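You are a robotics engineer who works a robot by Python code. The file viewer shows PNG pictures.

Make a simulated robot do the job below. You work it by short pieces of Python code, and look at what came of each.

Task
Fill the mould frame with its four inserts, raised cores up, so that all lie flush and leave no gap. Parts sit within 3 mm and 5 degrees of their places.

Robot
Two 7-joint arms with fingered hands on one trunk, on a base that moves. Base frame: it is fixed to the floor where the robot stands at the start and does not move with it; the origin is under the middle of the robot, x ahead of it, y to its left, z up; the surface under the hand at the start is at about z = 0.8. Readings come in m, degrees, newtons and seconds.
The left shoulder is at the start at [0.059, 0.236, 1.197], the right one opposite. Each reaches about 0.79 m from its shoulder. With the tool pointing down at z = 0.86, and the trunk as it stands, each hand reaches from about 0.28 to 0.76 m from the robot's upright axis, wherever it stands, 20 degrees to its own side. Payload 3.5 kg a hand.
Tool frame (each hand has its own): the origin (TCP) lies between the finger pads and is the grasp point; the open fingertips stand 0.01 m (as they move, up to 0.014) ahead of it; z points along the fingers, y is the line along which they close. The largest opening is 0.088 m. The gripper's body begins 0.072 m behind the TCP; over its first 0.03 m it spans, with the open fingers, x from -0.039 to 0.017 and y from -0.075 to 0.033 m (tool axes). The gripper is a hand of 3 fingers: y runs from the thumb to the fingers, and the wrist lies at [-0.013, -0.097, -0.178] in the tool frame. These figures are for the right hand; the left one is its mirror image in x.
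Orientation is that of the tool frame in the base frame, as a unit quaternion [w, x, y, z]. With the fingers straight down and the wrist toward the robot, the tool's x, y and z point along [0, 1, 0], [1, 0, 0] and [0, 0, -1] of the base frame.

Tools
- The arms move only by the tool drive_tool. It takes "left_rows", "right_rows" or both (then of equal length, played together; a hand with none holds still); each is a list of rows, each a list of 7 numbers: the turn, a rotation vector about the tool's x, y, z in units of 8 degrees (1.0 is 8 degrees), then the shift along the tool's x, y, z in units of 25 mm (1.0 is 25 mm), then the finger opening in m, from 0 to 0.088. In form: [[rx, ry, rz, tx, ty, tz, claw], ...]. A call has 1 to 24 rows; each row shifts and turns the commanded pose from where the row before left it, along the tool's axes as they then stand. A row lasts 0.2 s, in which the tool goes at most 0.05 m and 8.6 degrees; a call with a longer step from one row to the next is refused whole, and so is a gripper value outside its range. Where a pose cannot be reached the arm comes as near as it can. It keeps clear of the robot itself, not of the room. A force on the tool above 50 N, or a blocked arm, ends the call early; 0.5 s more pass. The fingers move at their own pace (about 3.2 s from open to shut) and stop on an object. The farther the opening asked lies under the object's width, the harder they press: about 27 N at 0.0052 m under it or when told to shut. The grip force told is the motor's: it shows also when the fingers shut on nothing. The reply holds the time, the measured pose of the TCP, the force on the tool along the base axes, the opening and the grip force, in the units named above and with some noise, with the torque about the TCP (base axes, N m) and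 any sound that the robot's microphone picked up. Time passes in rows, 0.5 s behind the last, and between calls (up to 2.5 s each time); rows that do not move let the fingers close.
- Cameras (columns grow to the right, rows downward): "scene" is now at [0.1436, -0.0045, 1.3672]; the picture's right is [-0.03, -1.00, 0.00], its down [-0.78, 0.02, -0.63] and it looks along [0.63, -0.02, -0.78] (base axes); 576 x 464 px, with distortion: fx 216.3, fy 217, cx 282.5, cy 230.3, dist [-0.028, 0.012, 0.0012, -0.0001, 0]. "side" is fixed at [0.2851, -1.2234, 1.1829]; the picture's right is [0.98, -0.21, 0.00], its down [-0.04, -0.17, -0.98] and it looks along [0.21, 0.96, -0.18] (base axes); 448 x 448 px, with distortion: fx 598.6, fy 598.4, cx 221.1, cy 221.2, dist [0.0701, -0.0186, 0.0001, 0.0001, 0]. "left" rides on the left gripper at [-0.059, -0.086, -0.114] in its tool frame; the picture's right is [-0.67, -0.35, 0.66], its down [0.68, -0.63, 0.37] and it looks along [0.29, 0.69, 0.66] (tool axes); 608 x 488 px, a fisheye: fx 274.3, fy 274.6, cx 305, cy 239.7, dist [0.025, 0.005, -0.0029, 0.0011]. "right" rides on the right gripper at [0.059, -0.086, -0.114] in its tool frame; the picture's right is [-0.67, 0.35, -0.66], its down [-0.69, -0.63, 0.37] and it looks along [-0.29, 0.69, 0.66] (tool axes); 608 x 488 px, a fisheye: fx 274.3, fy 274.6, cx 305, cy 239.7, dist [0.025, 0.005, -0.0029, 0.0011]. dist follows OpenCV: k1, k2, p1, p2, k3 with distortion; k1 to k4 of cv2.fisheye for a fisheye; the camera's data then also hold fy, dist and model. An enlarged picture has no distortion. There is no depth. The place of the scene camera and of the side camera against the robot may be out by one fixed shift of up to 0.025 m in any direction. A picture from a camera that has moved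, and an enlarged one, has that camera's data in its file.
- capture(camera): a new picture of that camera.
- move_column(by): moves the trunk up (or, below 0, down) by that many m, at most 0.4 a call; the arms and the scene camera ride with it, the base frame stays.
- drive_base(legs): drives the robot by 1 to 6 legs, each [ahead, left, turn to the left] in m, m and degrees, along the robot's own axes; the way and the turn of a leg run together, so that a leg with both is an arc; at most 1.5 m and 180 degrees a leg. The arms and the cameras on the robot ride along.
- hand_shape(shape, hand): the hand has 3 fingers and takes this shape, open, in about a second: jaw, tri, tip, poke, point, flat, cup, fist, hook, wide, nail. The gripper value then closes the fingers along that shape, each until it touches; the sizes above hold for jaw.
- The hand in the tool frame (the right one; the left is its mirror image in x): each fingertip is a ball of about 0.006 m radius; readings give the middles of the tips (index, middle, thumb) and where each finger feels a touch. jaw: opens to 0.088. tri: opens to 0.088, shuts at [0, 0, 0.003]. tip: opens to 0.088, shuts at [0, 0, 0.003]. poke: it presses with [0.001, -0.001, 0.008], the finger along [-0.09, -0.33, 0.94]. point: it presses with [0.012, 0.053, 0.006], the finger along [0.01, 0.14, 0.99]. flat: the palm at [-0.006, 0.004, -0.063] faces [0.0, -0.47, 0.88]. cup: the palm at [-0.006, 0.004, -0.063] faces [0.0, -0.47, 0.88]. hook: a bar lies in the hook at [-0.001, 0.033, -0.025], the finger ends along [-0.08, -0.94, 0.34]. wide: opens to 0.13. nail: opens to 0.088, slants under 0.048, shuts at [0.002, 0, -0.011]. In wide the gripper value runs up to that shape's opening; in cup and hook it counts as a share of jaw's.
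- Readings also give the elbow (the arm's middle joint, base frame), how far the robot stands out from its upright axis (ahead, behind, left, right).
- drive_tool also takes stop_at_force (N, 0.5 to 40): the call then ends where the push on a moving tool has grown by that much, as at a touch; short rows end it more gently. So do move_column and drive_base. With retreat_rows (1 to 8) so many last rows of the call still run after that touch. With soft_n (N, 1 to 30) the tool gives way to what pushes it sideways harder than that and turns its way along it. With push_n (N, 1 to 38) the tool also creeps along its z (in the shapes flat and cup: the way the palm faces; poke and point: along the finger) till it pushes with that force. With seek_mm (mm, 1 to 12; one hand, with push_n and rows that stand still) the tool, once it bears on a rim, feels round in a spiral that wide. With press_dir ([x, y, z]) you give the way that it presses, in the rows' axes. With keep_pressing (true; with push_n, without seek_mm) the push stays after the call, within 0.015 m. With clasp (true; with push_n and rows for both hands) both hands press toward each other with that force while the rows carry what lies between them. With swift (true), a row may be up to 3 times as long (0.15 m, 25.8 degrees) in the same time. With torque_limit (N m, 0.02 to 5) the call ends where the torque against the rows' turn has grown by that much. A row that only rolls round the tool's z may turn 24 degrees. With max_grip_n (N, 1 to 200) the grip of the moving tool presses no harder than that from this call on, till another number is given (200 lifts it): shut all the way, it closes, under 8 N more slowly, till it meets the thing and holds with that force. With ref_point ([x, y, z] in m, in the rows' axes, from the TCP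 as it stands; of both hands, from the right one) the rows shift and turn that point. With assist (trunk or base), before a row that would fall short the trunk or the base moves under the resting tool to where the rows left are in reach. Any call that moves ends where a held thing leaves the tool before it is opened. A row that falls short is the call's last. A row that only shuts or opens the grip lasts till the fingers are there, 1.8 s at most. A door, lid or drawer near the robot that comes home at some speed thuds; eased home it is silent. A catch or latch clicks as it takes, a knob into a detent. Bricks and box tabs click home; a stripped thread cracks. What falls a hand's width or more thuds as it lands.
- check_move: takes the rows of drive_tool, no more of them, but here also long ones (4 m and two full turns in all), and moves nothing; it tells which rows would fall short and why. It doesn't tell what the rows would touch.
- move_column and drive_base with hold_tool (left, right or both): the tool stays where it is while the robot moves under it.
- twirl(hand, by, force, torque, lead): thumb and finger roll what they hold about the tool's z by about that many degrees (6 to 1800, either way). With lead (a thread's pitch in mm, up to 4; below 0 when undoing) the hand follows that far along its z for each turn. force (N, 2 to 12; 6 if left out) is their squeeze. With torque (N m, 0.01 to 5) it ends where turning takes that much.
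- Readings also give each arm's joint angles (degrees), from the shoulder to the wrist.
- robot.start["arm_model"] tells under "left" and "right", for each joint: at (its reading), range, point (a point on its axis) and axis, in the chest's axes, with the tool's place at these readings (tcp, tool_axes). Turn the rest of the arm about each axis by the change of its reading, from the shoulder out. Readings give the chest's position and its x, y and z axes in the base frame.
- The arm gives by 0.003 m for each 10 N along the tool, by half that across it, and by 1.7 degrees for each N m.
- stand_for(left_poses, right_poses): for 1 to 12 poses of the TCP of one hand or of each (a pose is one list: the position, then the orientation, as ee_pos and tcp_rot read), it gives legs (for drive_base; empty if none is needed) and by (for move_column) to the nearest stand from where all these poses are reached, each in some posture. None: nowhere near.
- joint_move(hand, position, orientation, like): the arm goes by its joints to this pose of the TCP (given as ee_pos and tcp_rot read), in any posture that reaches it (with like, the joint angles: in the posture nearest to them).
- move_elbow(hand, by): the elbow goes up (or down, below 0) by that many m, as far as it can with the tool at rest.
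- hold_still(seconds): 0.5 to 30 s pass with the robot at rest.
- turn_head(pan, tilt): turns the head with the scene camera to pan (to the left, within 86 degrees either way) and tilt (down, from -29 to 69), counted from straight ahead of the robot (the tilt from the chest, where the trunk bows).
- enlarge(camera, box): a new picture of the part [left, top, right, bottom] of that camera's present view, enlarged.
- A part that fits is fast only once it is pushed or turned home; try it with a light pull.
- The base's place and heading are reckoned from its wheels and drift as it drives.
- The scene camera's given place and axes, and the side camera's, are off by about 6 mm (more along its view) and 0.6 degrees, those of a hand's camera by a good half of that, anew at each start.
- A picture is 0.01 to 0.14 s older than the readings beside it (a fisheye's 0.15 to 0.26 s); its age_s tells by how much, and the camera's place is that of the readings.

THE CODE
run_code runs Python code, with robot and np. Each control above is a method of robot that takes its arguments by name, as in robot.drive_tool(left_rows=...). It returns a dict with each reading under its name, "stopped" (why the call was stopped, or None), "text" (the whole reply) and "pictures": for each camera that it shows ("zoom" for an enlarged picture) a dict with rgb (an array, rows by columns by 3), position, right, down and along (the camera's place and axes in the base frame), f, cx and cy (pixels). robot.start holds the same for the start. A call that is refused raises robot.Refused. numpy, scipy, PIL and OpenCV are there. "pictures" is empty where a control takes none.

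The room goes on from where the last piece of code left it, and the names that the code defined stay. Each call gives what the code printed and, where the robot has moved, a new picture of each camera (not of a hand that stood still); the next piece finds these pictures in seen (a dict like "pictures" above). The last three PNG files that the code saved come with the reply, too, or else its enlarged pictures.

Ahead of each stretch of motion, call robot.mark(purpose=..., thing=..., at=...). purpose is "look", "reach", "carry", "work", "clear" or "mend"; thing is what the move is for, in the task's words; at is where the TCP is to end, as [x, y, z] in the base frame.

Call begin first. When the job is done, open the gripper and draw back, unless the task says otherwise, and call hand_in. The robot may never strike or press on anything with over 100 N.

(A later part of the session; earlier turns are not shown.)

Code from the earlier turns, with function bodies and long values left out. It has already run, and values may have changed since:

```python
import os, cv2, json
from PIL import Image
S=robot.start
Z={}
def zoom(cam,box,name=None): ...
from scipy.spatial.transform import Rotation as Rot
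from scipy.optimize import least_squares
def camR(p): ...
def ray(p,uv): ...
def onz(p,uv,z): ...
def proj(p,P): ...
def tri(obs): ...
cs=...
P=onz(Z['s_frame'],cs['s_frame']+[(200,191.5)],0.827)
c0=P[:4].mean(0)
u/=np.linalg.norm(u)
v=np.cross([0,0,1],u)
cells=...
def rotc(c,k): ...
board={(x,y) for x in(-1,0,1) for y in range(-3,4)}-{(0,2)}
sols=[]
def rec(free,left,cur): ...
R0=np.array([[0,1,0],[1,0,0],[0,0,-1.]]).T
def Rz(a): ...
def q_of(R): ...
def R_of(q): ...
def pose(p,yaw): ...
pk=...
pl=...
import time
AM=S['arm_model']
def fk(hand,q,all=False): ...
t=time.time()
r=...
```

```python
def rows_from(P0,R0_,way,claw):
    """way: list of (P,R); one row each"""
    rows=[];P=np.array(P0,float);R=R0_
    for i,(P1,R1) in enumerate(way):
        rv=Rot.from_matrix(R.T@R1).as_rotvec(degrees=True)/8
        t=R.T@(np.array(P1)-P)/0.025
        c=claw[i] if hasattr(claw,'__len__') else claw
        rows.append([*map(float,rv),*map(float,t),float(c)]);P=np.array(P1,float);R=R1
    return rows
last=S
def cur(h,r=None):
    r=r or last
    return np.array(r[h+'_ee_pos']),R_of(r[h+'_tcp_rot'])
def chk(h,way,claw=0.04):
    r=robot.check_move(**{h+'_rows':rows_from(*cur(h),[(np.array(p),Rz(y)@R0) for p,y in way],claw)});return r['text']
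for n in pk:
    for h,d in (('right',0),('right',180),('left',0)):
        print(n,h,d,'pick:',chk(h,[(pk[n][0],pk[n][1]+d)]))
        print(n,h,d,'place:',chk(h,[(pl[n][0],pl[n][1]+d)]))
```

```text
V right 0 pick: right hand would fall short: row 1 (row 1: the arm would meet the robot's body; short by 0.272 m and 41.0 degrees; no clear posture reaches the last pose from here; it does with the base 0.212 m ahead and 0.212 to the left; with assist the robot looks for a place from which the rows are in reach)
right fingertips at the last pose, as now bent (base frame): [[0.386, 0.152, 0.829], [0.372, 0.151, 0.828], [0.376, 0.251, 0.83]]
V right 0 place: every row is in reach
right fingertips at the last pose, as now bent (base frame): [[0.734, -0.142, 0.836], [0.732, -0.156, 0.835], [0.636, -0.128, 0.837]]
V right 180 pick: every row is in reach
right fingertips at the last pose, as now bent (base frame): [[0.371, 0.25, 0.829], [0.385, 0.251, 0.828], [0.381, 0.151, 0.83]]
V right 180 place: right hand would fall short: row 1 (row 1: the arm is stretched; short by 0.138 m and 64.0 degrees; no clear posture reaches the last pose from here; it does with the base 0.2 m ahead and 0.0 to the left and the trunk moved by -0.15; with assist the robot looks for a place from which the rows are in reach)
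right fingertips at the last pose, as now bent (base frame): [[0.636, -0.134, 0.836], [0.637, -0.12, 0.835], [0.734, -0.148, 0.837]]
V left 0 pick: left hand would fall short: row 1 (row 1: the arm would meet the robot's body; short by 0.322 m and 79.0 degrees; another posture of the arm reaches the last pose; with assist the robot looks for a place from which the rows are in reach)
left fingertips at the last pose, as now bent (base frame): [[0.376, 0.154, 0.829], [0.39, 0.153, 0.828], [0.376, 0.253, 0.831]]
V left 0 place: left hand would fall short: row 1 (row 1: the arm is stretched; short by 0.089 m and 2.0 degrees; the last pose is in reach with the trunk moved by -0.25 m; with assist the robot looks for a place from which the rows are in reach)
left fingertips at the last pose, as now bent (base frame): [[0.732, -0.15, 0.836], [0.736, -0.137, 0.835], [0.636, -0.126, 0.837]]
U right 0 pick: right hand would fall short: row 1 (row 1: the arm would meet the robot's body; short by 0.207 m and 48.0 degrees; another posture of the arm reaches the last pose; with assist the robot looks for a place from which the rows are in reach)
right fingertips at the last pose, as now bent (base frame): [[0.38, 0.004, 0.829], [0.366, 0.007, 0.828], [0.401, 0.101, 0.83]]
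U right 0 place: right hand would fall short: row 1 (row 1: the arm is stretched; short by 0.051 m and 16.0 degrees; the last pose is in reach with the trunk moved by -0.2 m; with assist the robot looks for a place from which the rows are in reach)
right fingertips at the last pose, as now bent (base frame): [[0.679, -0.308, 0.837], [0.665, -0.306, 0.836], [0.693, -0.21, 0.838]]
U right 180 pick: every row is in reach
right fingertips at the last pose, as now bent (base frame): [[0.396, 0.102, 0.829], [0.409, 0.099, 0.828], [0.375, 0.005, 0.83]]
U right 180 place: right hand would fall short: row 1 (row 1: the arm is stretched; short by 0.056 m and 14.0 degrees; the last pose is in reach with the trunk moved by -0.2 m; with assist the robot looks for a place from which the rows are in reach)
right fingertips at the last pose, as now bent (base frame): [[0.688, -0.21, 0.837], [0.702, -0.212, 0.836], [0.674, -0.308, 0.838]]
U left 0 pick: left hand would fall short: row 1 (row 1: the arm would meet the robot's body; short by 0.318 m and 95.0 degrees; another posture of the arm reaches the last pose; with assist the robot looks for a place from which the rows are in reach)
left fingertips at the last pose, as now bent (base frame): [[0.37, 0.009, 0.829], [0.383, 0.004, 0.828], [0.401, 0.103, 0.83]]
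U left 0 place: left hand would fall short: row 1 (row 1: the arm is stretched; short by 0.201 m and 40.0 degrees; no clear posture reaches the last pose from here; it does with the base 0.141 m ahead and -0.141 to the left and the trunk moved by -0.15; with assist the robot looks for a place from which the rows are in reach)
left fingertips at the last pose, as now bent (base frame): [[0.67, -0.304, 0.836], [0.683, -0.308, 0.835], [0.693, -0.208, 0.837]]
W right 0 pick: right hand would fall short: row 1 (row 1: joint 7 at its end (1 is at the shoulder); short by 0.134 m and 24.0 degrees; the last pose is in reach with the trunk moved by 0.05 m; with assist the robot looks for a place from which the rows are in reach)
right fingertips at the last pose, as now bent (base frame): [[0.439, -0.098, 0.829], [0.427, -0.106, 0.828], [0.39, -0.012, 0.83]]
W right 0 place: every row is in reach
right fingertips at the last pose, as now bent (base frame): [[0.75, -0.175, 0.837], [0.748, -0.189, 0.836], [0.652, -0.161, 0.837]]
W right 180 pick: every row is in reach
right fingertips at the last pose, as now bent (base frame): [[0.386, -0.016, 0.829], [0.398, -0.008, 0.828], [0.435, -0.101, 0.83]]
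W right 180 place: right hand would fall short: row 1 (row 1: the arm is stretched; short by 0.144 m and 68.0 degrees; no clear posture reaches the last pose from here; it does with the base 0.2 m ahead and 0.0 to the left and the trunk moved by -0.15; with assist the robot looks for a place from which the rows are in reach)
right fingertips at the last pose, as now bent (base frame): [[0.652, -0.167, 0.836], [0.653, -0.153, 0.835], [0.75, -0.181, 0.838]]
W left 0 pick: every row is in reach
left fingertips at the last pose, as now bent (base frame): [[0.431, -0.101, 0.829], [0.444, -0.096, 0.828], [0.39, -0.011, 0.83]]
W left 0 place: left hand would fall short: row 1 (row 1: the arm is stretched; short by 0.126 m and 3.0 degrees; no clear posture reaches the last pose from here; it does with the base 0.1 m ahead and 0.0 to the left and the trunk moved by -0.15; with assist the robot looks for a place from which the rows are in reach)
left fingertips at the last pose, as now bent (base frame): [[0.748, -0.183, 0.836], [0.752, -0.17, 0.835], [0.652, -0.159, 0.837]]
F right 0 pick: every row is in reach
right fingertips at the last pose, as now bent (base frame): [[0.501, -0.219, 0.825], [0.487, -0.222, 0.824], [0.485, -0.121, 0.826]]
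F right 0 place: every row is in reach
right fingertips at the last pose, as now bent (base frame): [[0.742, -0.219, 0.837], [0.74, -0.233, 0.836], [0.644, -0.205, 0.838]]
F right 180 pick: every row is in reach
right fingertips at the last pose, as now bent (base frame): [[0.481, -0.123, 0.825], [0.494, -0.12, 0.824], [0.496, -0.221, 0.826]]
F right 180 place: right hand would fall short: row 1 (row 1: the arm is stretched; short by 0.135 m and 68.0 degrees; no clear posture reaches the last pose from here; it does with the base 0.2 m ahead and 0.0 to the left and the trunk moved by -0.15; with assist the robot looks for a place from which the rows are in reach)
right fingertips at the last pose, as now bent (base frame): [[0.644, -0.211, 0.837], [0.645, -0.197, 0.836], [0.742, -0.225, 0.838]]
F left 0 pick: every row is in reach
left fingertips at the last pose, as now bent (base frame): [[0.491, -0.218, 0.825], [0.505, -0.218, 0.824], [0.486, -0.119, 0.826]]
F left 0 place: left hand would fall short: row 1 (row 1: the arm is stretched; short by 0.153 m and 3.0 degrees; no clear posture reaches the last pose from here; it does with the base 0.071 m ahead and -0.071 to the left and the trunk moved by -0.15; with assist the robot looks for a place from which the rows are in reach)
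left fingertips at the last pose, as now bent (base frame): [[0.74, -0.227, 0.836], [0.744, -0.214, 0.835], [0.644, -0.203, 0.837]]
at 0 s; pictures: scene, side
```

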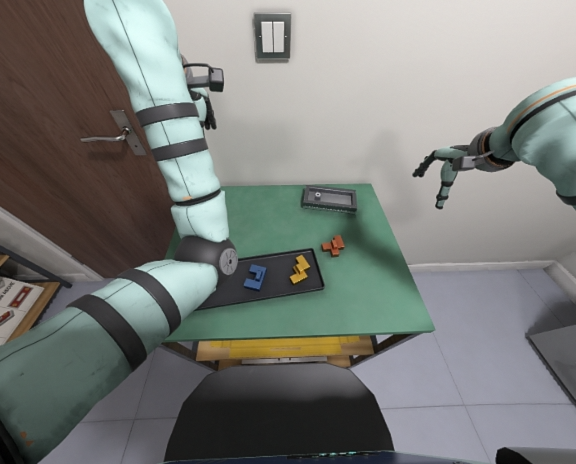

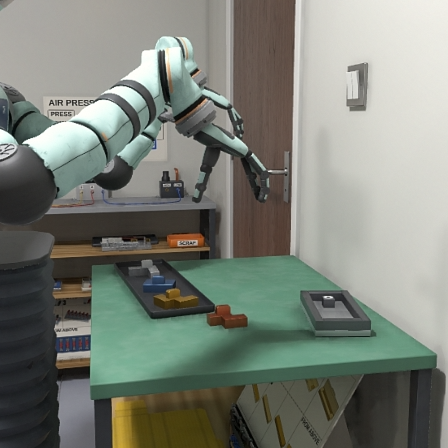

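```python
def chest_of(r): return np.array(r['chest position']),np.array(r['chest axes']).T
def chest_guess(by,dy,dx=0,yaw=0):
    pitch=5.7+(-by)*40
    return np.array([dx,dy,1.1883+by])+Rz(yaw)@[0.0018-by*0.27,0,0],Rz(yaw)@Rot.from_euler('y',pitch,degrees=True).as_matrix()
def ik(h,P,R,ch,q0,ez=None,w=1e-4):
    c,Rc=ch;Pl=Rc.T@(np.array(P)-c);Rl=Rc.T@R
    lo,hi=np.array(AM[h]['range']).T
    q0=np.clip(q0,lo+.1,hi-.1)
    def f(q):
        p,r,pts=fk(h,q,True)
        e=[*(p-Pl),*(0.2*Rot.from_matrix(Rl.T@r).as_rotvec()),*(w*np.radians(q-q0))]
        if ez is not None: e.append(0.02*((Rc@pts[3]+c)[2]-ez))
        return np.array(e)
    s=least_squares(f,q0,bounds=(lo,hi),x_scale=50,max_nfev=60)
    pts=fk(h,s.x,True)[2]@Rc.T+c
    return s.x,np.linalg.norm(s.fun[:6]),pts
for by,dy in((-0.2,-0.225),(-0.2,-0.3)):
    ch=chest_guess(by,dy);print('stand',by,dy)
    for n,h,d in(('V','left',0),('W','left',0),('F','left',0),('U','right',180)):
        for lab,D in(('pick',pk),('place',pl)):
            for ez in(0.9,1.0):
                q,e,pts=ik(h,D[n][0],Rz(D[n][1]+d)@R0,ch,np.array(AM['right']['at']),ez)
                print(n,h,lab,q.round(0),round(e,4),pts[3].round(3))
```

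```text
stand -0.2 -0.225
V left pick [   7.   73.   28.  104.  160. -128.  -21.] 0.0 [0.121 0.308 0.9  ]
V left pick [ -14.   92.   28.  103.  161. -100.  -48.] 0.0 [0.101 0.319 1.   ]
V left place [  78.   29.  -32.   77.   70. -103.   64.] 0.0 [0.397 0.068 0.9  ]
V left place [ 96.  44. -68.  78.  85. -79.  70.] 0.0 [0.403 0.106 1.   ]
W left pick [ 46.  68. -17. 135. 112. -90.  31.] 0.0 [0.253 0.267 0.9  ]
W left pick [ 64.  86. -43. 136. 109. -64.  22.] 0.0 [0.243 0.286 1.   ]
W left place [  81.   20.  -27.   68.   63. -103.   60.] 0.0 [0.403 0.022 0.9  ]
W left place [ 98.  37. -69.  69.  85. -78.  68.] 0.0 [0.413 0.068 1.   ]
F left pick [ 71.  46. -39. 108. 115. -92.  11.] 0.0 [0.363 0.159 0.9  ]
F left pick [ 90.  59. -67. 109. 120. -65.  -1.] 0.0 [0.365 0.182 1.   ]
F left place [  83.   15.  -28.   65.   60. -103.   63.] 0.0001 [ 0.403 -0.009  0.904]
F left place [100.  31. -69.  66.  84. -80.  72.] 0.0 [0.417 0.035 1.   ]
U right pick [ 88.  -9. -49.  79.  79. -95.  45.] 0.0 [ 0.362 -0.311  0.9  ]
U right pick [108.   3. -71.  80.  91. -68.  47.] 0.0 [ 0.392 -0.332  1.   ]
U right place [  89.    8.   11.   39.   77. -116.  -20.] 0.0 [ 0.408 -0.41   0.935]
U right place [100.  30. -66.  39. 138. -83. -29.] 0.0 [ 0.418 -0.476  0.999]
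stand -0.2 -0.3
V left pick [   0.   82.   27.   88.  164. -126.  -39.] 0.0024 [0.11  0.242 0.948]
V left pick [  -1.   83.   27.   88.  164. -125.  -40.] 0.0024 [0.11  0.243 0.951]
V left place [  74.   39.  -30.   81.   76. -101.   59.] 0.0 [0.381 0.047 0.9  ]
V left place [ 92.  54. -67.  82.  88. -75.  63.] 0.0 [0.38  0.083 1.   ]
W left pick [ 28.  73.   2. 131. 122. -91.  15.] 0.0 [0.19  0.219 0.9  ]
W left pick [ 32.  93. -13. 131. 122. -65.   2.] 0.0 [0.175 0.234 1.   ]
W left place [  77.   32.  -28.   74.   71. -101.   57.] 0.0 [0.393 0.01  0.9  ]
W left place [ 95.  48. -68.  75.  87. -75.  63.] 0.0 [0.396 0.05  1.   ]
F left pick [ 63.  56. -31. 110. 122. -95.   3.] 0.0 [0.326 0.134 0.9  ]
F left pick [ 83.  70. -62. 111. 128. -68. -11.] 0.0 [0.323 0.156 1.   ]
F left place [  79.   27.  -30.   74.   68. -103.   62.] 0.0 [ 0.399 -0.016  0.9  ]
F left place [ 96.  43. -69.  75.  86. -78.  69.] 0.0 [0.405 0.024 1.   ]
U right pick [ 98. -23. -43.  52.  72. -85.  33.] 0.0 [ 0.319 -0.317  0.936]
U right pick [113. -13. -68.  53.  95. -66.  35.] 0.0 [ 0.342 -0.33   1.   ]
U right place [101.   3.  17.  17.  61. -99. -31.] 0.0005 [ 0.405 -0.442  0.991]
U right place [103.   8. -25.  15. 101. -92. -31.] 0.0 [ 0.407 -0.448  1.   ]
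at 0 s; pictures: none, as the robot has not moved
```

```python
from scipy import ndimage as ndi
def outline(cl):
    E={}
    for x,y in cl:
        cs_=[(x-.5,y-.5),(x+.5,y-.5),(x+.5,y+.5),(x-.5,y+.5)]
        for i in range(4):
            a,b=cs_[i],cs_[(i+1)%4]
            if (b,a) in E: del E[(b,a)]
            else: E[(a,b)]=1
    nx={a:b for a,b in E};p=[min(nx)]
    while nx[p[-1]]!=p[0]: p.append(nx[p[-1]])
    p=np.array(p);out=[];ins=[]
    for i in range(len(p)):
        d0=p[i]-p[i-1];d1=p[(i+1)%len(p)]-p[i]
        if abs(d0@d1)<.5: out.append(p[i]);ins.append([-d0[1]-d1[1],d0[0]+d1[0]])
    return np.array(out),np.array(ins)
OUT={n:outline(cells[n]) for n in cells}
G=dict(c=.0225,g=.0007,t=.0175,L=.013,Wd=.005,H=.016,cc=.003,A=.0498,B=.095,a=.0345,b=.0795,ch=.0015,d=.0175,pn=.0105,
       Fx=0.,Fy=0.,Wx=0.,Wy=0.,Ux=0.,Uy=0.003,Vx=-.014,Vy=-0.003)
def rect(a,b,z,cx=0,cy=0): return np.array([[cx-a,cy-b,z],[cx+a,cy-b,z],[cx+a,cy+b,z],[cx-a,cy+b,z]])
def loop(P): return [(P[i],P[(i+1)%len(P)]) for i in range(len(P))]
def geom(n,G):
    if n=='frame':
        c=G['c'];ch=G['ch']
        o=rect(G['A'],G['B'],0);o2=rect(G['A'],G['B'],-G['d'])
        i0=rect(G['a']+ch,G['b']+ch,0);i1=rect(G['a'],G['b'],-ch);i2=rect(G['a'],G['b'],-G['d'])
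        p1=rect(G['pn'],G['pn'],-ch,0,2*c);p2=rect(G['pn'],G['pn'],-G['d'],0,2*c)
        segs=loop(o)+loop(o2)+list(zip(o,o2))+loop(i0)+loop(i1)+loop(i2)+loop(p2)+list(zip(p1,p2))
        tags=['o']*4+['o2']*4+['ov']*4+['i0']*4+['i1']*4+['i2']*4+['p2']*4+['pv']*4
        A,B,a,b,d=G['A'],G['B'],G['a'],G['b'],G['d']
        bx=[]
        for e,zt in((0,-ch),(ch,0)):
            bx+=[([a+e,-B,-d],[A,B,zt]),([-A,-B,-d],[-a-e,B,zt]),([-A,b+e,-d],[A,B,zt]),([-A,-B,-d],[A,-b-e,zt])]
        bx+=[([-A,-B,-d-.01],[A,B,-d]),(p2[0],p1[2])]
        return np.array(segs),tags,np.array(bx)
    k=n[0];c,g,t=G['c'],G['g'],G['t']
    P=OUT[k][0]*c+OUT[k][1]*g
    top=np.c_[P,np.zeros(len(P))];bot=top-[0,0,t]
    cx,cy=G[k+'x'],G[k+'y']
    c0=rect(G['L'],G['Wd'],0,cx,cy);c1=rect(G['L'],G['Wd'],G['H']-G['cc'],cx,cy);c2=rect(G['L']-G['cc'],G['Wd'],G['H'],cx,cy)
    segs=loop(top)+loop(bot)+list(zip(top,bot))+loop(c0)+list(zip(c0,c1))+loop(c2)+[(c1[1],c1[2]),(c1[3],c1[0])]
    tags=['t']*len(P)+['b']*len(P)+['v']*len(P)+['c0']*4+['cv']*4+['c2']*4+['c1']*2
    bx=[(c0[0],c1[2]),(c2[0]-[0,0,G['H']],c2[2])]
    cl=cells[k]
    for a in cl:
        for b in cl:
            if (b[0]-a[0],b[1]-a[1]) in((1,0),(0,1)):
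                bx.append(([(a[0]-.5)*c+g,(a[1]-.5)*c+g,-t],[(b[0]+.5)*c-g,(b[1]+.5)*c-g,0]))
    return np.array(segs),tags,np.array(bx)
def hidden(o,P,bx,eps=.00025):
    d=P-o;d[np.abs(d)<1e-12]=1e-12;H=np.zeros(len(P),bool)
    for lo,hi in bx:
        t0=(lo+eps-o)/d;t1=(hi-eps-o)/d
        tn=np.minimum(t0,t1).max(1);tf=np.maximum(t0,t1).min(1)
        H|=(tn<tf)&(tn<1)&(tf>0)
    return H
def T_of(x):  # x,y,z,rx,ry,yaw(deg)
    return np.array(x[:3],float),cv2.Rodrigues(np.radians([x[3],x[4],0.]))[0]@cv2.Rodrigues(np.radians([0,0,float(x[5])]))[0]
def samples(p,n,T,G,others=(),step=5,margin=.0012):
    segs,tags,bx=geom(n,G);t,R=T;o=np.array(p['position']);res=[]
    for i,(a,b) in enumerate(segs):
        uv=proj(p,np.array([a,b])@R.T+t);L=np.linalg.norm(uv[1]-uv[0]);l=np.linalg.norm(b-a)
        m=int(min(L/step,150))
        if m<2: continue
        s=np.linspace(margin/l,1-margin/l,m);Pl=a+s[:,None]*(b-a);Pw=Pl@R.T+t
        h=hidden(R.T@(o-t),Pl,bx)
        for n2,(t2,R2) in others: h|=hidden(R2.T@(o-t2),(Pw-t2)@R2,geom(n2,G)[2])
        q=proj(p,Pw);Hh,Ww=p['rgb'].shape[:2]
        ok=~h&(q[:,0]>4)&(q[:,0]<Ww-5)&(q[:,1]>4)&(q[:,1]<Hh-5)
        if ok.sum(): d=(uv[1]-uv[0])/L;res.append((i,tags[i],q[ok],np.array([-d[1],d[0]])))
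    return res
def overlay(p,objs,G,fn,sc=2,obs=None):
    im=cv2.resize(p['rgb'],None,fx=sc,fy=sc,interpolation=cv2.INTER_CUBIC).copy()
    for n,T in objs:
        for i,tag,q,nr in samples(p,n,T,G,[o for o in objs if o[0]!=n],step=4,margin=0):
            for u in q: cv2.circle(im,tuple(int(round(((x+.5)*sc-.5)*16)) for x in u),14,(255,0,0),-1,cv2.LINE_AA,4)
    for u in (obs if obs is not None else []): cv2.circle(im,tuple(int(round(((x+.5)*sc-.5)*16)) for x in u),14,(0,255,0),-1,cv2.LINE_AA,4)
    if fn: Image.fromarray(im).save(fn)
    return im
for n in OUT: print(n,OUT[n][0].tolist())
for n,c,b in [('s_w','scene',[277,251,323,288]),('s_u','scene',[232,259,278,296]),('s_f2','scene',[297,175,361,223])]:
    p=zoom(c,b,n)
```

```text
F [[-1.5, -0.5], [-0.5, -0.5], [-0.5, -1.5], [1.5, -1.5], [1.5, -0.5], [0.5, -0.5], [0.5, 1.5], [-0.5, 1.5], [-0.5, 0.5], [-1.5, 0.5]]
W [[-1.5, -0.5], [-0.5, -0.5], [-0.5, -1.5], [1.5, -1.5], [1.5, -0.5], [0.5, -0.5], [0.5, 0.5], [-0.5, 0.5], [-0.5, 1.5], [-1.5, 1.5]]
U [[-1.5, -0.5], [1.5, -0.5], [1.5, 1.5], [0.5, 1.5], [0.5, 0.5], [-0.5, 0.5], [-0.5, 1.5], [-1.5, 1.5]]
V [[-2.5, -0.5], [-0.5, -0.5], [-0.5, -2.5], [0.5, -2.5], [0.5, 0.5], [-2.5, 0.5]]
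at 0 s; pictures: 088_zoom.png, 089_zoom.png, 090_zoom.png
```

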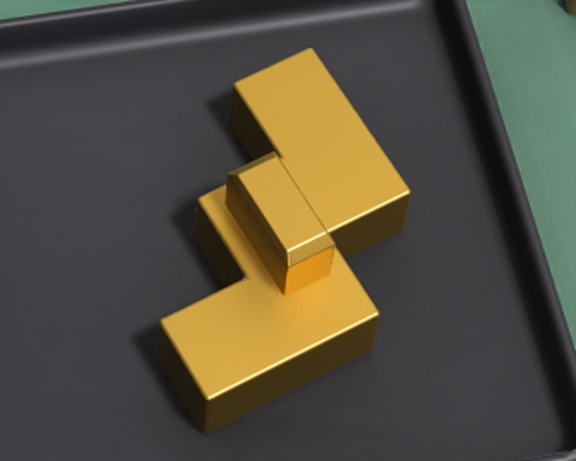

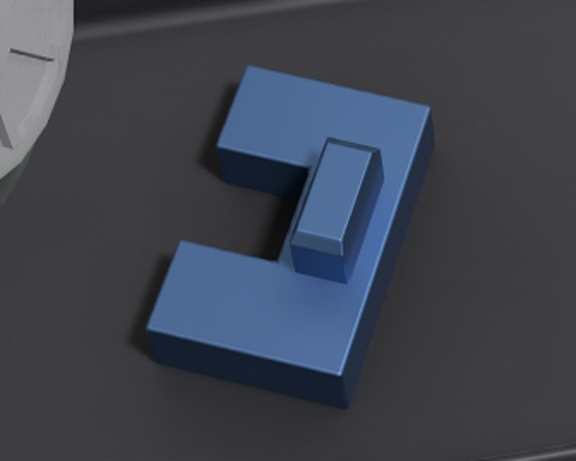

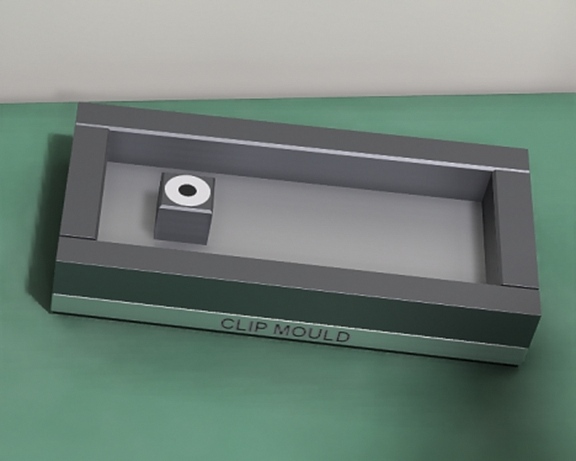

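```python
PTS=[]
def addpts(key,obj,s):
    for it in s.split(';'):
        a=it.split()
        if a: PTS.append((key,obj,a[0],int(a[1]),float(a[2]),float(a[3])))
addpts('s_or','F','t 7 180 266;t 6 164 215;t 4 275 148;t 3 335 141;t 2 373 242;t 1 310 250;t 0 328 308;t 9 264 316;t 8 247 258;b 2 363 273;b 0 319 337;b 9 256 344;b 7 173 295;c0 3 267 273;c0 0 302 269')
addpts('r_or','F','t 6 187 149;t 7 88 215;t 9 100 366;t 0 215 427;t 1 312 347;t 2 418 409;t 3 571 272;t 4 484 215;t 5 402 281;b 0 215 455;b 2 412 435;b 9 102 396;c0 0 262 356;c0 3 200 323;c2 0 268 319;c2 3 208 288')
addpts('d_or','F','t 3 343 237;t 2 210 251;t 1 188 230;t 0 120 236;t 9 100 216;t 4 319 217;b 2 210 306;b 3 342 291;b 0 120 290;c0 0 162 226;c0 1 241 219;c2 0 170 175;c2 1 233 169')
addpts('s_w','W','t 0 378 313;t 2 410 190;t 3 311 48;t 4 234 83;t 6 197 198;t 7 246 279;t 8 161 322;t 9 208 399;b 9 205 433;b 0 373 350;b 2 403 231;c0 3 285 295;c0 0 330 273')
addpts('r_w','W','t 4 300 207;t 3 450 250;t 2 298 405;t 1 113 363;t 0 3 460;t 5 215 282;b 2 331 436;b 3 471 288;b 0 57 491')
addpts('d_tr','W','t 9 191 290;t 0 247 316;t 1 294 306;t 2 326 319;t 3 414 299;b 0 247 357;b 3 414 341;c0 0 269 306;c0 1 323 294')
addpts('s_u','U','t 0 341 375;t 1 430 106;t 2 249 66;t 3 218 146;t 5 279 262;t 6 181 241;t 7 147 328;b 0 348 408;b 1 435 147;b 7 156 362;c0 3 296 272;c0 0 347 283')
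addpts('l_gr','U','t 2 200 25;t 1 286 13;t 0 400 156;t 7 291 157;t 6 260 111;t 3 226 63')
addpts('d_tr','U','t 0 139 235;t 1 287 236;t 7 155 208;t 2 302 209;b 0 139 271;c0 0 185 230;c0 1 244 230')
addpts('l_v2','V','t 4 141 248;t 3 346 134;t 2 433 236;t 1 284 317;t 0 472 581;c0 1 219 264;c0 0 317 399')
addpts('l_gr','V','t 4 57 170;t 3 136 126;t 2 170 166;t 1 112 198;t 0 185 299;t 5 155 312')
addpts('d_v','V','t 0 76 214;t 5 68 200;t 1 224 208;t 2 248 243;t 3 321 239;t 4 286 186;b 0 78 273;c0 0 179 205;c0 1 265 201')
addpts('s_f2','frame','o 0 541 316;o 1 528 150;o 2 78 102;o 3 56 261;o2 0 527 348;o2 3 52 295;i2 1 482 201;i2 2 107 163;p2 3 155 239;p2 0 207 244')
addpts('r_fr','frame','o 3 77 120;o 2 299 83;o 1 577 449;o 0 421 543;o2 0 400 566;o2 3 67 154;i2 2 277 148;p2 0 262 264;p2 3 224 218;p2 1 305 251')
addpts('d_fr','frame','o 3 28 122;o 2 276 120;o 1 400 280;o 0 108 281;o2 0 108 334;o2 1 398 331;p2 0 152 213;p2 1 209 212;i2 2 245 176')
addpts('l_fr','frame','o 3 113 473;o 2 24 402;o 1 310 198;o 0 483 248;i2 1 300 248;p2 3 133 421;p2 0 167 400')
def corr(p,x):
    """x: shift in camera axes (m), turn in camera axes (deg)"""
    M=camR(p);q=dict(p);q['position']=np.array(p['position'])+np.array(x[:3])@M
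    M2=cv2.Rodrigues(np.radians(np.array(x[3:6],float)))[0].T@M
    q['right'],q['down'],q['along']=M2;return q
X=dict(s=np.zeros(6),d=np.zeros(6),l=np.zeros(6),r=np.zeros(6),frame=np.array([.698,-.194,.8285,-11]),F=np.array([.492,-.172,.817,6]),W=np.array([.414,-.058,.82,27]),U=np.array([.389,.052,.82,-15]),V=np.array([.393,.203,.82,3]))
gk=[k for k in G if k not in('ch',)]
def unpack(v):
    x={};i=0
    for k in X: x[k]=v[i:i+len(X[k])];i+=len(X[k])
    g=dict(G);g.update(zip(gk,v[i:]));return x,g
def T4(x): return T_of([x[0],x[1],x[2],0,0,x[3]])
def res0(v):
    x,g=unpack(v);r=[];gm={n:geom(n,g) for n in['frame',*cells]};Ts={n:T4(x[n]) for n in gm}
    cams={k:corr(Z[k],x[k[0]]) for k in {p[0] for p in PTS}}
    for key,obj,tag,i,u,v_ in PTS:
        segs,tags,_=gm[obj];t,R=Ts[obj];P=R@segs[tags.index(tag)+i][0]+t
        r+=list(proj(cams[key],P)[0]-[u,v_])
    for k in'sd': r+=list(x[k]/([.02]*3+[.6]*3))
    for k in'lr': r+=list(x[k]/([.0025]*3+[.25]*3))
    r+=[(x['V'][2]-x['W'][2])/.0003,(x['U'][2]-x['W'][2])/.0003]
    return np.array(r)
v0=np.r_[np.concatenate(list(X.values())),[G[k] for k in gk]]
s=least_squares(res0,v0,x_scale='jac',loss='soft_l1',f_scale=2,max_nfev=40)
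X0,G0=unpack(s.x);print(np.sqrt(np.mean(s.fun**2)))
for k in X0: print(k,X0[k])
print({k:round(float(v)*1000,2) for k,v in G0.items()})
print([(PTS[i][:4],s.fun[2*i:2*i+2].round(1)) for i in range(len(PTS)) if np.abs(s.fun[2*i:2*i+2]).max()>2.5])
overlay(corr(Z['r_fr'],X0['r']),[('frame',T4(X0['frame']))],G0,'o1.png');overlay(corr(Z['r_or'],X0['r']),[('F',T4(X0['F']))],G0,'o2.png')
```

```text
0.9111523381492719
s [ 0.0002  0.0213 -0.0026 -0.0398  0.2254  0.48  ]
d [-0.0213  0.0006  0.0063  0.2441 -0.3884 -0.0126]
l [-0.0006  0.0004 -0.0019  0.0467  0.0428 -0.0173]
r [ 0.     -0.0004  0.0024  0.2637 -0.1462  0.3517]
frame [  0.6954  -0.1932   0.8334 -11.149 ]
F [ 0.4934 -0.1686  0.8211  5.9683]
W [ 0.416  -0.0562  0.825  25.9993]
U [  0.3931   0.0498   0.8249 -16.0007]
V [0.3919 0.2013 0.825  3.106 ]
{'c': 21.96, 'g': 0.64, 't': 17.2, 'L': 12.71, 'Wd': 5.61, 'H': 16.22, 'cc': 1.67, 'A': 47.85, 'B': 91.54, 'a': 33.08, 'b': 76.97, 'ch': 1.5, 'd': 17.69, 'pn': 10.55, 'Fx': -4.32, 'Fy': 0.06, 'Wx': -6.4, 'Wy': -0.31, 'Ux': 0.12, 'Uy': 0.39, 'Vx': -11.02, 'Vy': 0.15}
[(('r_or', 'F', 'c0', 0), array([-2.6,  0.7])), (('r_or', 'F', 'c2', 3), array([ 0.7, -2.6])), (('s_u', 'U', 'b', 1), array([ 0.1, -3. ])), (('d_tr', 'U', 't', 7), array([ 2.8, -1.1])), (('l_v2', 'V', 't', 1), array([-4. , -0.2])), (('r_fr', 'frame', 'o', 0), array([-0.1,  4.4]))]
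at 0 s; pictures: o1.png, o2.png
```

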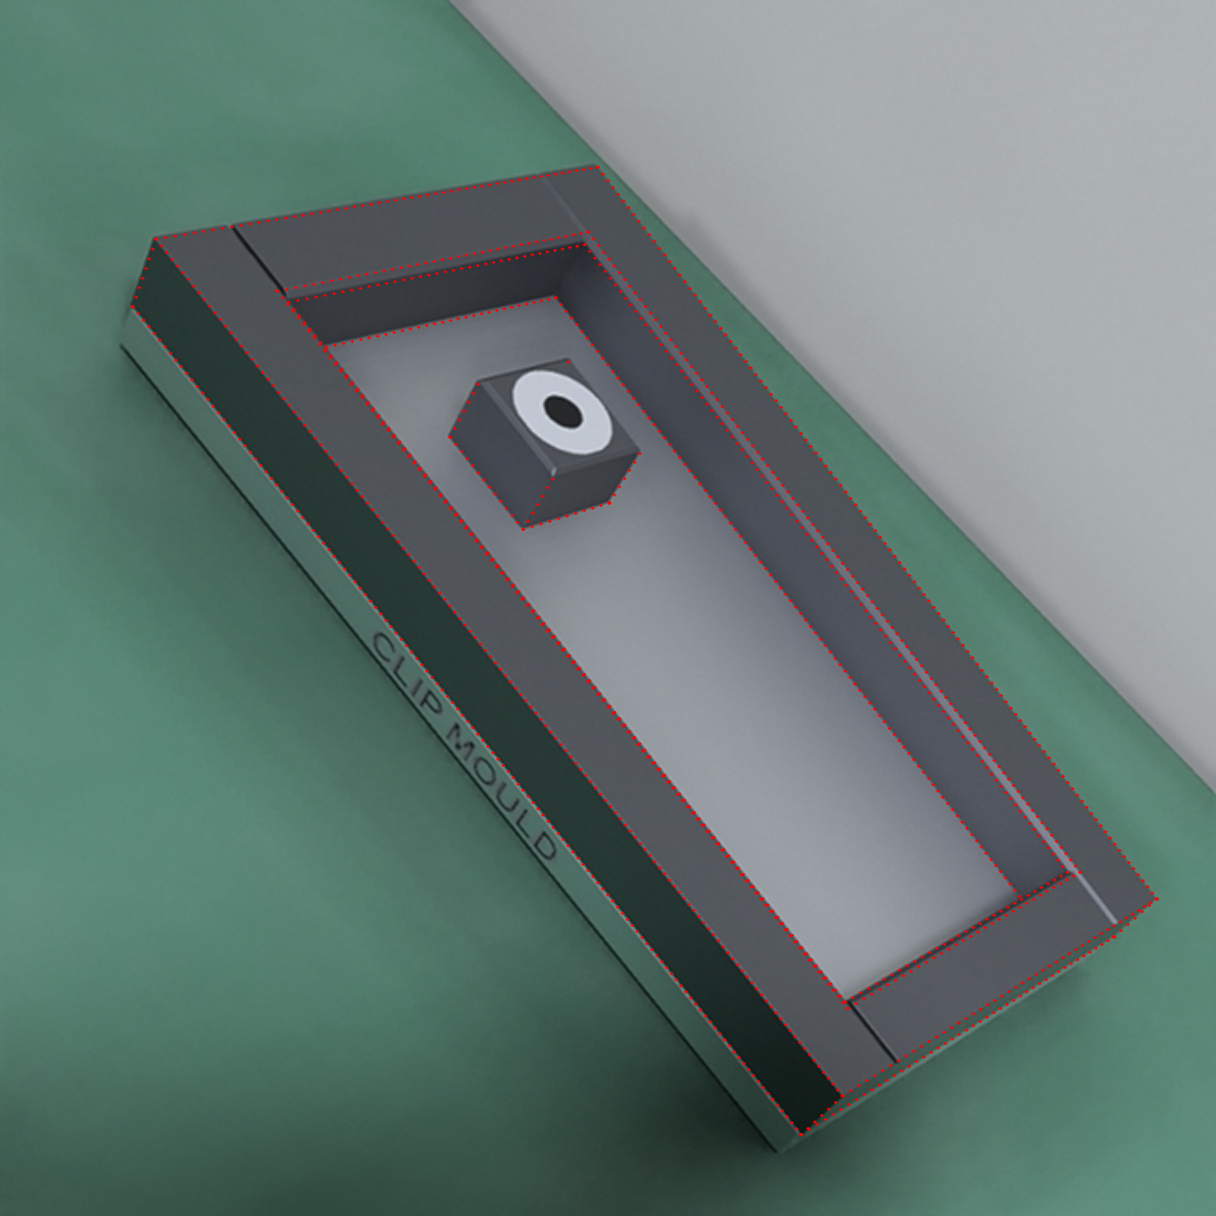

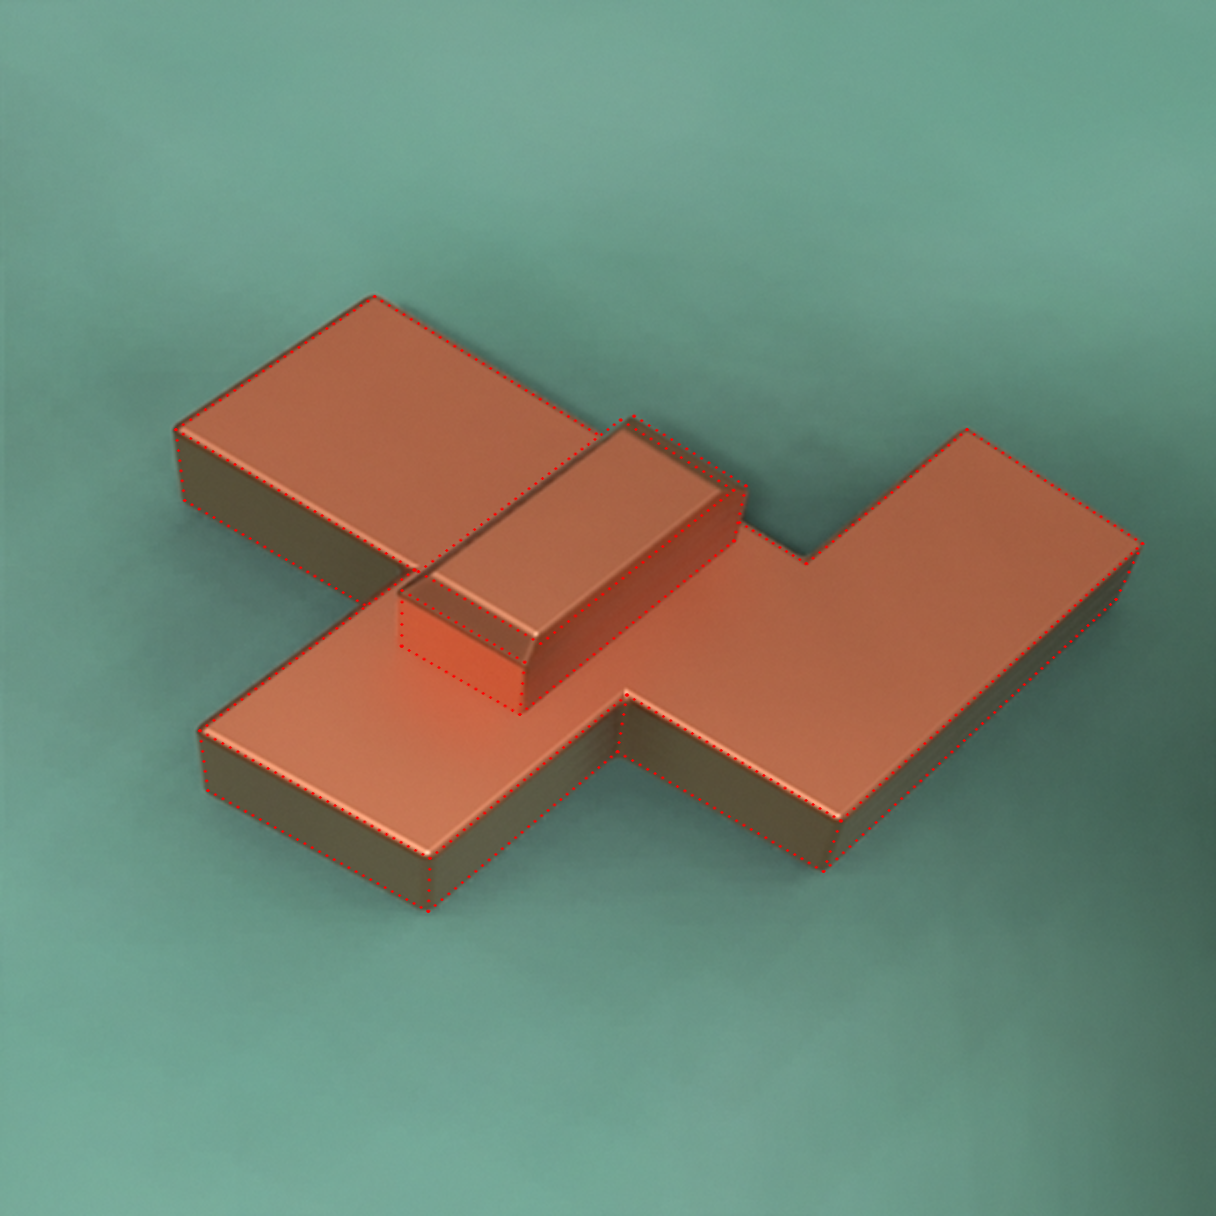

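```python
G.update(G0)
SL={'F':(1,0,-1),'W':(1,0,1),'U':(0,0,-3),'V':(1,-1,3)}
def slot(n,Tf,G):
    k,ox,oy=SL[n];t,R=Tf
    return t+R@np.array([ox*G['c'],oy*G['c'],G['t']-G['d']]),R@Rz(90*k)
def yaw_of(R): return np.degrees(np.arctan2(R[1,0],R[0,0]))
def core(n,T,h=.012): return T[0]+T[1]@np.array([G[n+'x'],G[n+'y'],h])
HD={'V':('left',-90),'W':('left',-90),'F':('left',-90),'U':('right',90)}
for by,dy in((-0.2,-0.15),(-0.2,-0.19)):
    ch=chest_guess(by,dy);print('stand',by,dy)
    for n,(h,d) in HD.items():
        for lab,T in(('pick',T4(X0[n])),('place',slot(n,T4(X0['frame']),G))):
            q,e,pts=ik(h,core(n,T),Rz(yaw_of(T[1])+d)@R0,ch,np.array(AM['right']['at']),0.95)
            print(n,h,lab,core(n,T),round(yaw_of(T[1])+d,1),q.round(0),round(e,4),pts[3].round(3))
ch=chest_guess(0,-0.19)
for ez in(1.08,1.15,1.2):
    q,e,pts=ik('left',[.381,.2007,1.11],Rz(-87)@R0,ch,np.array(AM['right']['at']),ez);print(q.round(0),e,pts[3])
sc=corr(S['pictures']['scene'],X0['s'])
print(onz(sc,[(433,330),(165,341),(371,183),(225,186)],.803), onz(sc,[(528,334),(500,270)],0))
print(chk('left',[((.381,.2007+.19,1.11),-87)]))
```

```text
stand -0.2 -0.15
V left pick [0.3809 0.2009 0.837 ] -86.9 [   5.   83.   20.  116.  152. -102.  -28.] 0.0 [0.124 0.392 0.95 ]
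V left place [ 0.6843 -0.135   0.8449] -11.1 [ 90.  27. -49.  70.  75. -95.  72.] 0.0 [0.414 0.11  0.95 ]
W left pick [ 0.4104 -0.0593  0.837 ] -64.0 [ 70.  66. -43. 136. 102. -81.  43.] 0.0 [0.319 0.307 0.95 ]
W left place [ 0.6987 -0.1779  0.8449] -11.1 [ 93.  16. -44.  57.  68. -94.  67.] 0.0 [0.413 0.053 0.95 ]
F left pick [ 0.4891 -0.169   0.8331] -84.0 [ 85.  43. -55. 103. 111. -78.  13.] 0.0 [0.395 0.192 0.95 ]
F left place [ 0.6902 -0.2189  0.8449] -11.1 [ 94.   9. -40.  51.  62. -94.  67.] 0.0 [0.406 0.013 0.95 ]
U right pick [0.3934 0.0502 0.8369] 74.0 [ 95.  13. -61.  98.  89. -84.  53.] 0.0 [ 0.409 -0.325  0.95 ]
U right place [ 0.6828 -0.2574  0.8449] 78.9 [  87.   31.  -28.   46.  115. -105.  -20.] 0.0 [ 0.41  -0.434  0.95 ]
stand -0.2 -0.19
V left pick [0.3809 0.2009 0.837 ] -86.9 [   1.   83.   24.  109.  156. -108.  -31.] 0.0 [0.114 0.352 0.95 ]
V left place [ 0.6843 -0.135   0.8449] -11.1 [ 88.  34. -49.  75.  78. -94.  71.] 0.0 [0.409 0.105 0.95 ]
W left pick [ 0.4104 -0.0593  0.837 ] -64.0 [ 62.  72. -35. 137. 107. -79.  35.] 0.0 [0.282 0.296 0.95 ]
W left place [ 0.6987 -0.1779  0.8449] -11.1 [ 91.  24. -47.  64.  73. -94.  68.] 0.0 [0.414 0.054 0.95 ]
F left pick [ 0.4891 -0.169   0.8331] -84.0 [ 82.  49. -53. 107. 114. -79.  10.] 0.0 [0.38  0.186 0.95 ]
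F left place [ 0.6902 -0.2189  0.8449] -11.1 [ 92.  18. -46.  60.  70. -95.  70.] 0.0 [0.413 0.02  0.95 ]
U right pick [0.3934 0.0502 0.8369] 74.0 [ 97.   5. -60.  89.  87. -84.  51.] 0.0 [ 0.399 -0.326  0.95 ]
U right place [ 0.6828 -0.2574  0.8449] 78.9 [  89.   25.  -26.   44.  110. -104.  -19.] 0.0 [ 0.414 -0.445  0.95 ]
[  28.   83.    3.   97.  164. -122.  -18.] 0.0021351772182022356 [0.1295 0.3422 1.1685]
[  28.   83.    3.   97.  164. -121.  -19.] 0.002109622077914825 [0.1285 0.3426 1.171 ]
[  28.   84.    2.   97.  164. -121.  -19.] 0.002110626784140409 [0.1277 0.3429 1.1728]
[[ 0.2492 -0.3719  0.803 ]
 [ 0.2476  0.2679  0.803 ]
 [ 0.7993 -0.3812  0.803 ]
 [ 0.8006  0.2001  0.803 ]] [[ 0.3893 -1.4533  0.    ]
 [ 0.8021 -1.5729  0.    ]]
left hand would fall short: row 1 (row 1: the arm would meet the robot's body; short by 0.298 m and 84.0 degrees; another posture of the arm reaches the last pose; with assist the robot looks for a place from which the rows are in reach)
left fingertips at the last pose, as now bent (base frame): [[0.377, 0.344, 1.11], [0.391, 0.344, 1.109], [0.377, 0.443, 1.111]]
at 0 s; pictures: scene, side
```

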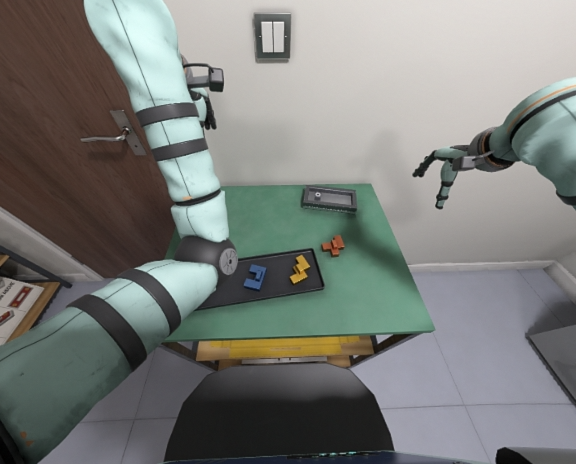

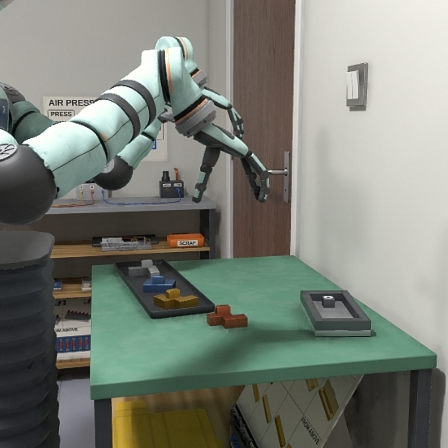

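```python
LOG=[]
def keep(r,h=None):
    global last
    last=r;LOG.append({k:v for k,v in r.items() if k!='pictures'})
    print('stopped:',r['stopped'],'clock',r.get('clock'))
    for hh in ([h] if h else ['left','right']):
        P,R=cur(hh);print(hh,P,'yaw %.2f'%yaw_of(R@R0.T),'z',R[:,2],'F',r[hh+'_force'],'M',r[hh+'_torque'],'open',r[hh+'_opening'],r[hh+'_finger_force'],'q',r[hh+'_joint angles'],'elbow',r[hh+'_elbow'])
    print({k:v for k,v in r.items() if k not in S and k!='pictures'})
    return r
robot.mark(purpose='reach',thing='grey insert',at=[0.381,0.201,0.837])
r=keep(robot.drive_base(legs=[[0,-0.16,0]]))
print(r['text'])
ch=chest_of(r)
q1,e,pts=ik('left',[.385,.195,1.11],Rz(-80)@R0,ch,np.array(AM['right']['at']),1.16);print(q1,e,pts[3])
q0=np.array(r['left_joint angles'])
for s_ in np.linspace(0,1,6):
    P,R,pts=fk('left',q0+(q1-q0)*s_,True);print(ch[1]@P+ch[0],ch[1]@pts[3]+ch[0])
```

```text
stopped: None clock 2.0
left [ 0.5436 -0.0261  1.1353] yaw -0.00 z [-0.0042 -0.0014 -1.    ] F [-0.5, -0.5, 0.4] M [0.02, 0.02, 0.01] open 0.0878 0.1 q [70.7, -15.9, 23.8, 102.4, 41.6, -161.4, 60.0] elbow [0.3004, -0.0536, 1.0684]
right [ 0.4688 -0.4824  1.0575] yaw 0.00 z [-0.0042  0.0014 -1.    ] F [-0.3, 0.4, -0.7] M [-0.02, 0.0, 0.0] open 0.0876 0.1 q [34.4, 67.4, -6.2, 121.8, 95.1, -111.1, 76.6] elbow [0.1788, -0.6584, 1.1058]
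{}
clock: 2.0
left_ee_pos: [0.5436, -0.0261, 1.1353]
left_tcp_rot: [-0.001, 0.707, 0.707, -0.002]
left_force: [-0.5, -0.5, 0.4]
left_torque: [0.02, 0.02, 0.01]
left_opening: 0.0878
left_finger_force: 0.1
left_shape: jaw
left_fingertips: [[-0.0044, 0.0484, 0.002], [0.0096, 0.05, 0.0027], [0.0005, -0.0503, 0.0009]]
left_joint angles: [70.7, -15.9, 23.8, 102.4, 41.6, -161.4, 60.0]
left_elbow: [0.3004, -0.0536, 1.0684]
right_ee_pos: [0.4688, -0.4824, 1.0575]
right_tcp_rot: [-0.002, 0.707, 0.707, -0.001]
right_force: [-0.3, 0.4, -0.7]
right_torque: [-0.02, 0.0, 0.0]
right_opening: 0.0876
right_finger_force: 0.1
right_shape: jaw
right_fingertips: [[0.0055, 0.0482, 0.0016], [-0.0096, 0.0503, 0.0024], [-0.0005, -0.0491, 0.0008]]
right_joint angles: [34.4, 67.4, -6.2, 121.8, 95.1, -111.1, 76.6]
right_elbow: [0.1788, -0.6584, 1.1058]
trunk travel left (down, up): [-0.265, 0.19]
robot x, y, heading: [-0.0017, -0.1572, 0.2]
stands out: [0.609, 0.23, 0.317, 0.581]
chest position: [0.0018, -0.1614, 1.1888]
chest axes: [[0.995, 0.0013, -0.0995], [-0.0011, 1.0, 0.002], [0.0995, -0.0019, 0.995]]
head pan, tilt: [-1.5, 45.5]
[  28.7227   80.3983    3.7166  103.9003  156.4005 -114.6277  -10.2357] 1.5405234478942741e-07 [0.1348 0.3684 1.1598]
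[ 0.5403 -0.0247  1.1372] [ 0.2997 -0.0527  1.0696]
[0.5673 0.0479 1.1244] [0.3166 0.0517 1.0425]
[0.5571 0.1109 1.1109] [0.2983 0.1588 1.0321]
[0.5157 0.1576 1.0984] [0.2528 0.2548 1.0471]
[0.4529 0.1863 1.0951] [0.1932 0.3275 1.0907]
[0.385 0.195 1.11 ] [0.1348 0.3684 1.1598]
at 2 s; pictures: scene, right, left, side
```

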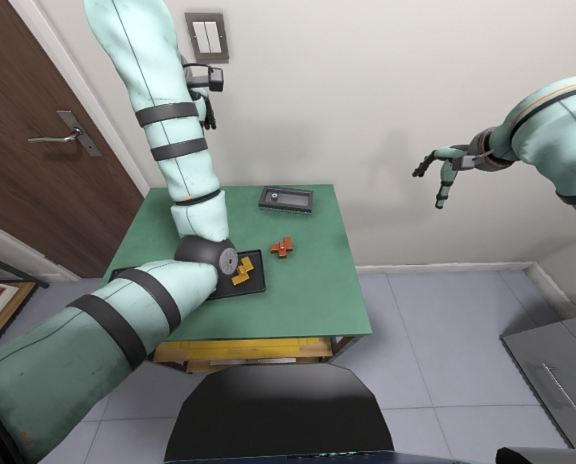

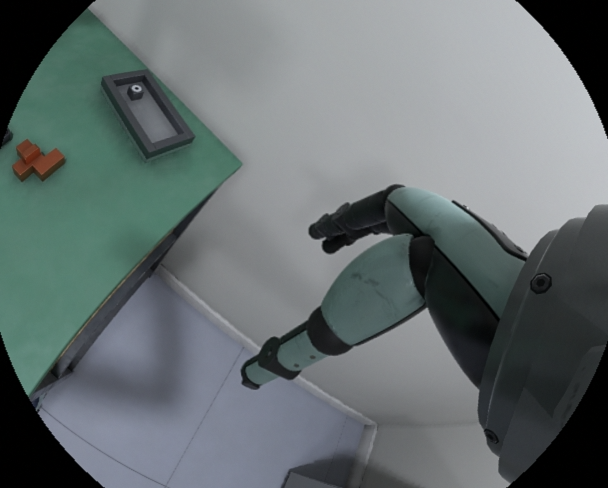

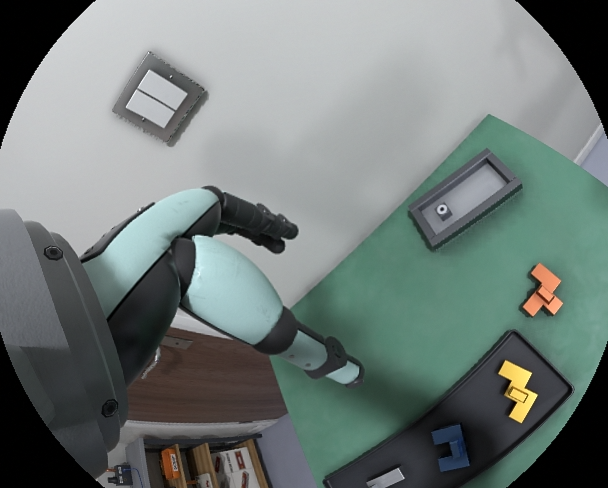

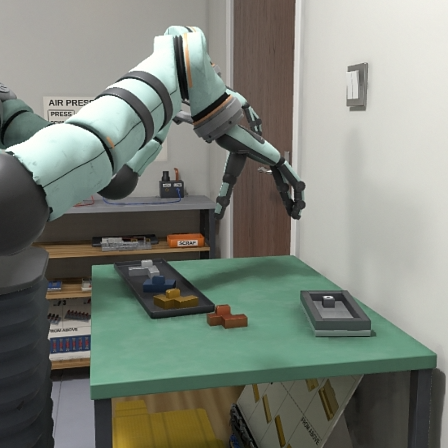

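```python
SHOTS=[]   # dict(key,st,cam,objs)
def boxof(p,n,T,m=5):
    P=geom(n,G)[0].reshape(-1,3)@T[1].T+T[0];uv=proj(p,P);Hh,Ww=p['rgb'].shape[:2]
    lo=np.maximum(uv.min(0)-m,0);hi=np.minimum(uv.max(0)+m,[Ww-1,Hh-1])
    return [int(lo[0]),int(lo[1]),int(np.ceil(hi[0])),int(np.ceil(hi[1]))]
TW={n:T4(X0[n]) for n in['frame',*cells]}
ST={0:dict(read=S,pics=S['pictures'])}
ST[1]=dict(read=last,pics=dict(seen))
for cam,objs in(('left',['frame','F','W']),('right',['frame','F'])):
    for n in objs:
        key=f'{cam[0]}1_{n}';p=zoom(cam,boxof(corr(seen[cam],X0[cam[0]]),n,TW[n]),key);SHOTS.append(dict(key=key,st=1,cam=cam,objs=[n]));print(key,p['f'],p['position'],p['along'])
for i in range(3):
    r=robot.capture(camera='left');p=r['pictures']['left'];print(p['position'],p['along'],r['text'][:200])
zoom('left',[260,205,315,260],'l1_tips');zoom('left',[325,345,380,400],'l1_thumb')
zoom('right',[295,205,350,260],'r1_tips');zoom('right',[228,345,283,400],'r1_thumb')
Image.fromarray(np.vstack([np.hstack([Z[k]['rgb'] for k in kk]) for kk in(('l1_tips','l1_thumb'),('r1_tips','r1_thumb'))])).save('o1.png')
r=keep(robot.joint_move(hand='left',position=[.385,.195,1.11],orientation=q_of(Rz(-80)@R0),like=[float(x) for x in q1]))
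```

```text
l1_frame 854.9 [ 0.4595 -0.0852  1.2474] [ 0.6911  0.2884 -0.6626]
l1_F 1294.5 [ 0.4595 -0.0852  1.2474] [ 0.6911  0.2884 -0.6626]
l1_W 995.4 [ 0.4595 -0.0852  1.2474] [ 0.6911  0.2884 -0.6626]
r1_frame 831.9 [ 0.3832 -0.4226  1.1709] [ 0.6923 -0.282  -0.6642]
r1_F 322.6 [ 0.3832 -0.4226  1.1709] [ 0.6923 -0.282  -0.6642]
[ 0.4595 -0.0852  1.2474] [ 0.6911  0.2884 -0.6626] taken
[ 0.4595 -0.0852  1.2474] [ 0.6911  0.2884 -0.6626] taken
[ 0.4595 -0.0852  1.2474] [ 0.6911  0.2884 -0.6626] taken
stopped: None clock 5.6
left [0.3846 0.194  1.1102] yaw -79.90 z [ 0.  0. -1.] F [0.2, -0.4, -0.2] M [-0.02, -0.01, -0.01] open 0.0878 0.1 q [27.9, 82.3, 3.3, 104.8, 156.4, -112.0, -12.0] elbow [0.1303, 0.3718, 1.1671]
right [ 0.4695 -0.4796  1.059 ] yaw 0.00 z [-0.0042  0.0014 -1.    ] F [-0.3, -0.3, 0.3] M [0.04, 0.01, 0.02] open 0.0876 0.1 q [34.1, 67.1, -6.1, 121.5, 94.8, -111.0, 76.2] elbow [0.1754, -0.6628, 1.1059]
{}
at 6 s; pictures: scene, left, side, o1.png
```

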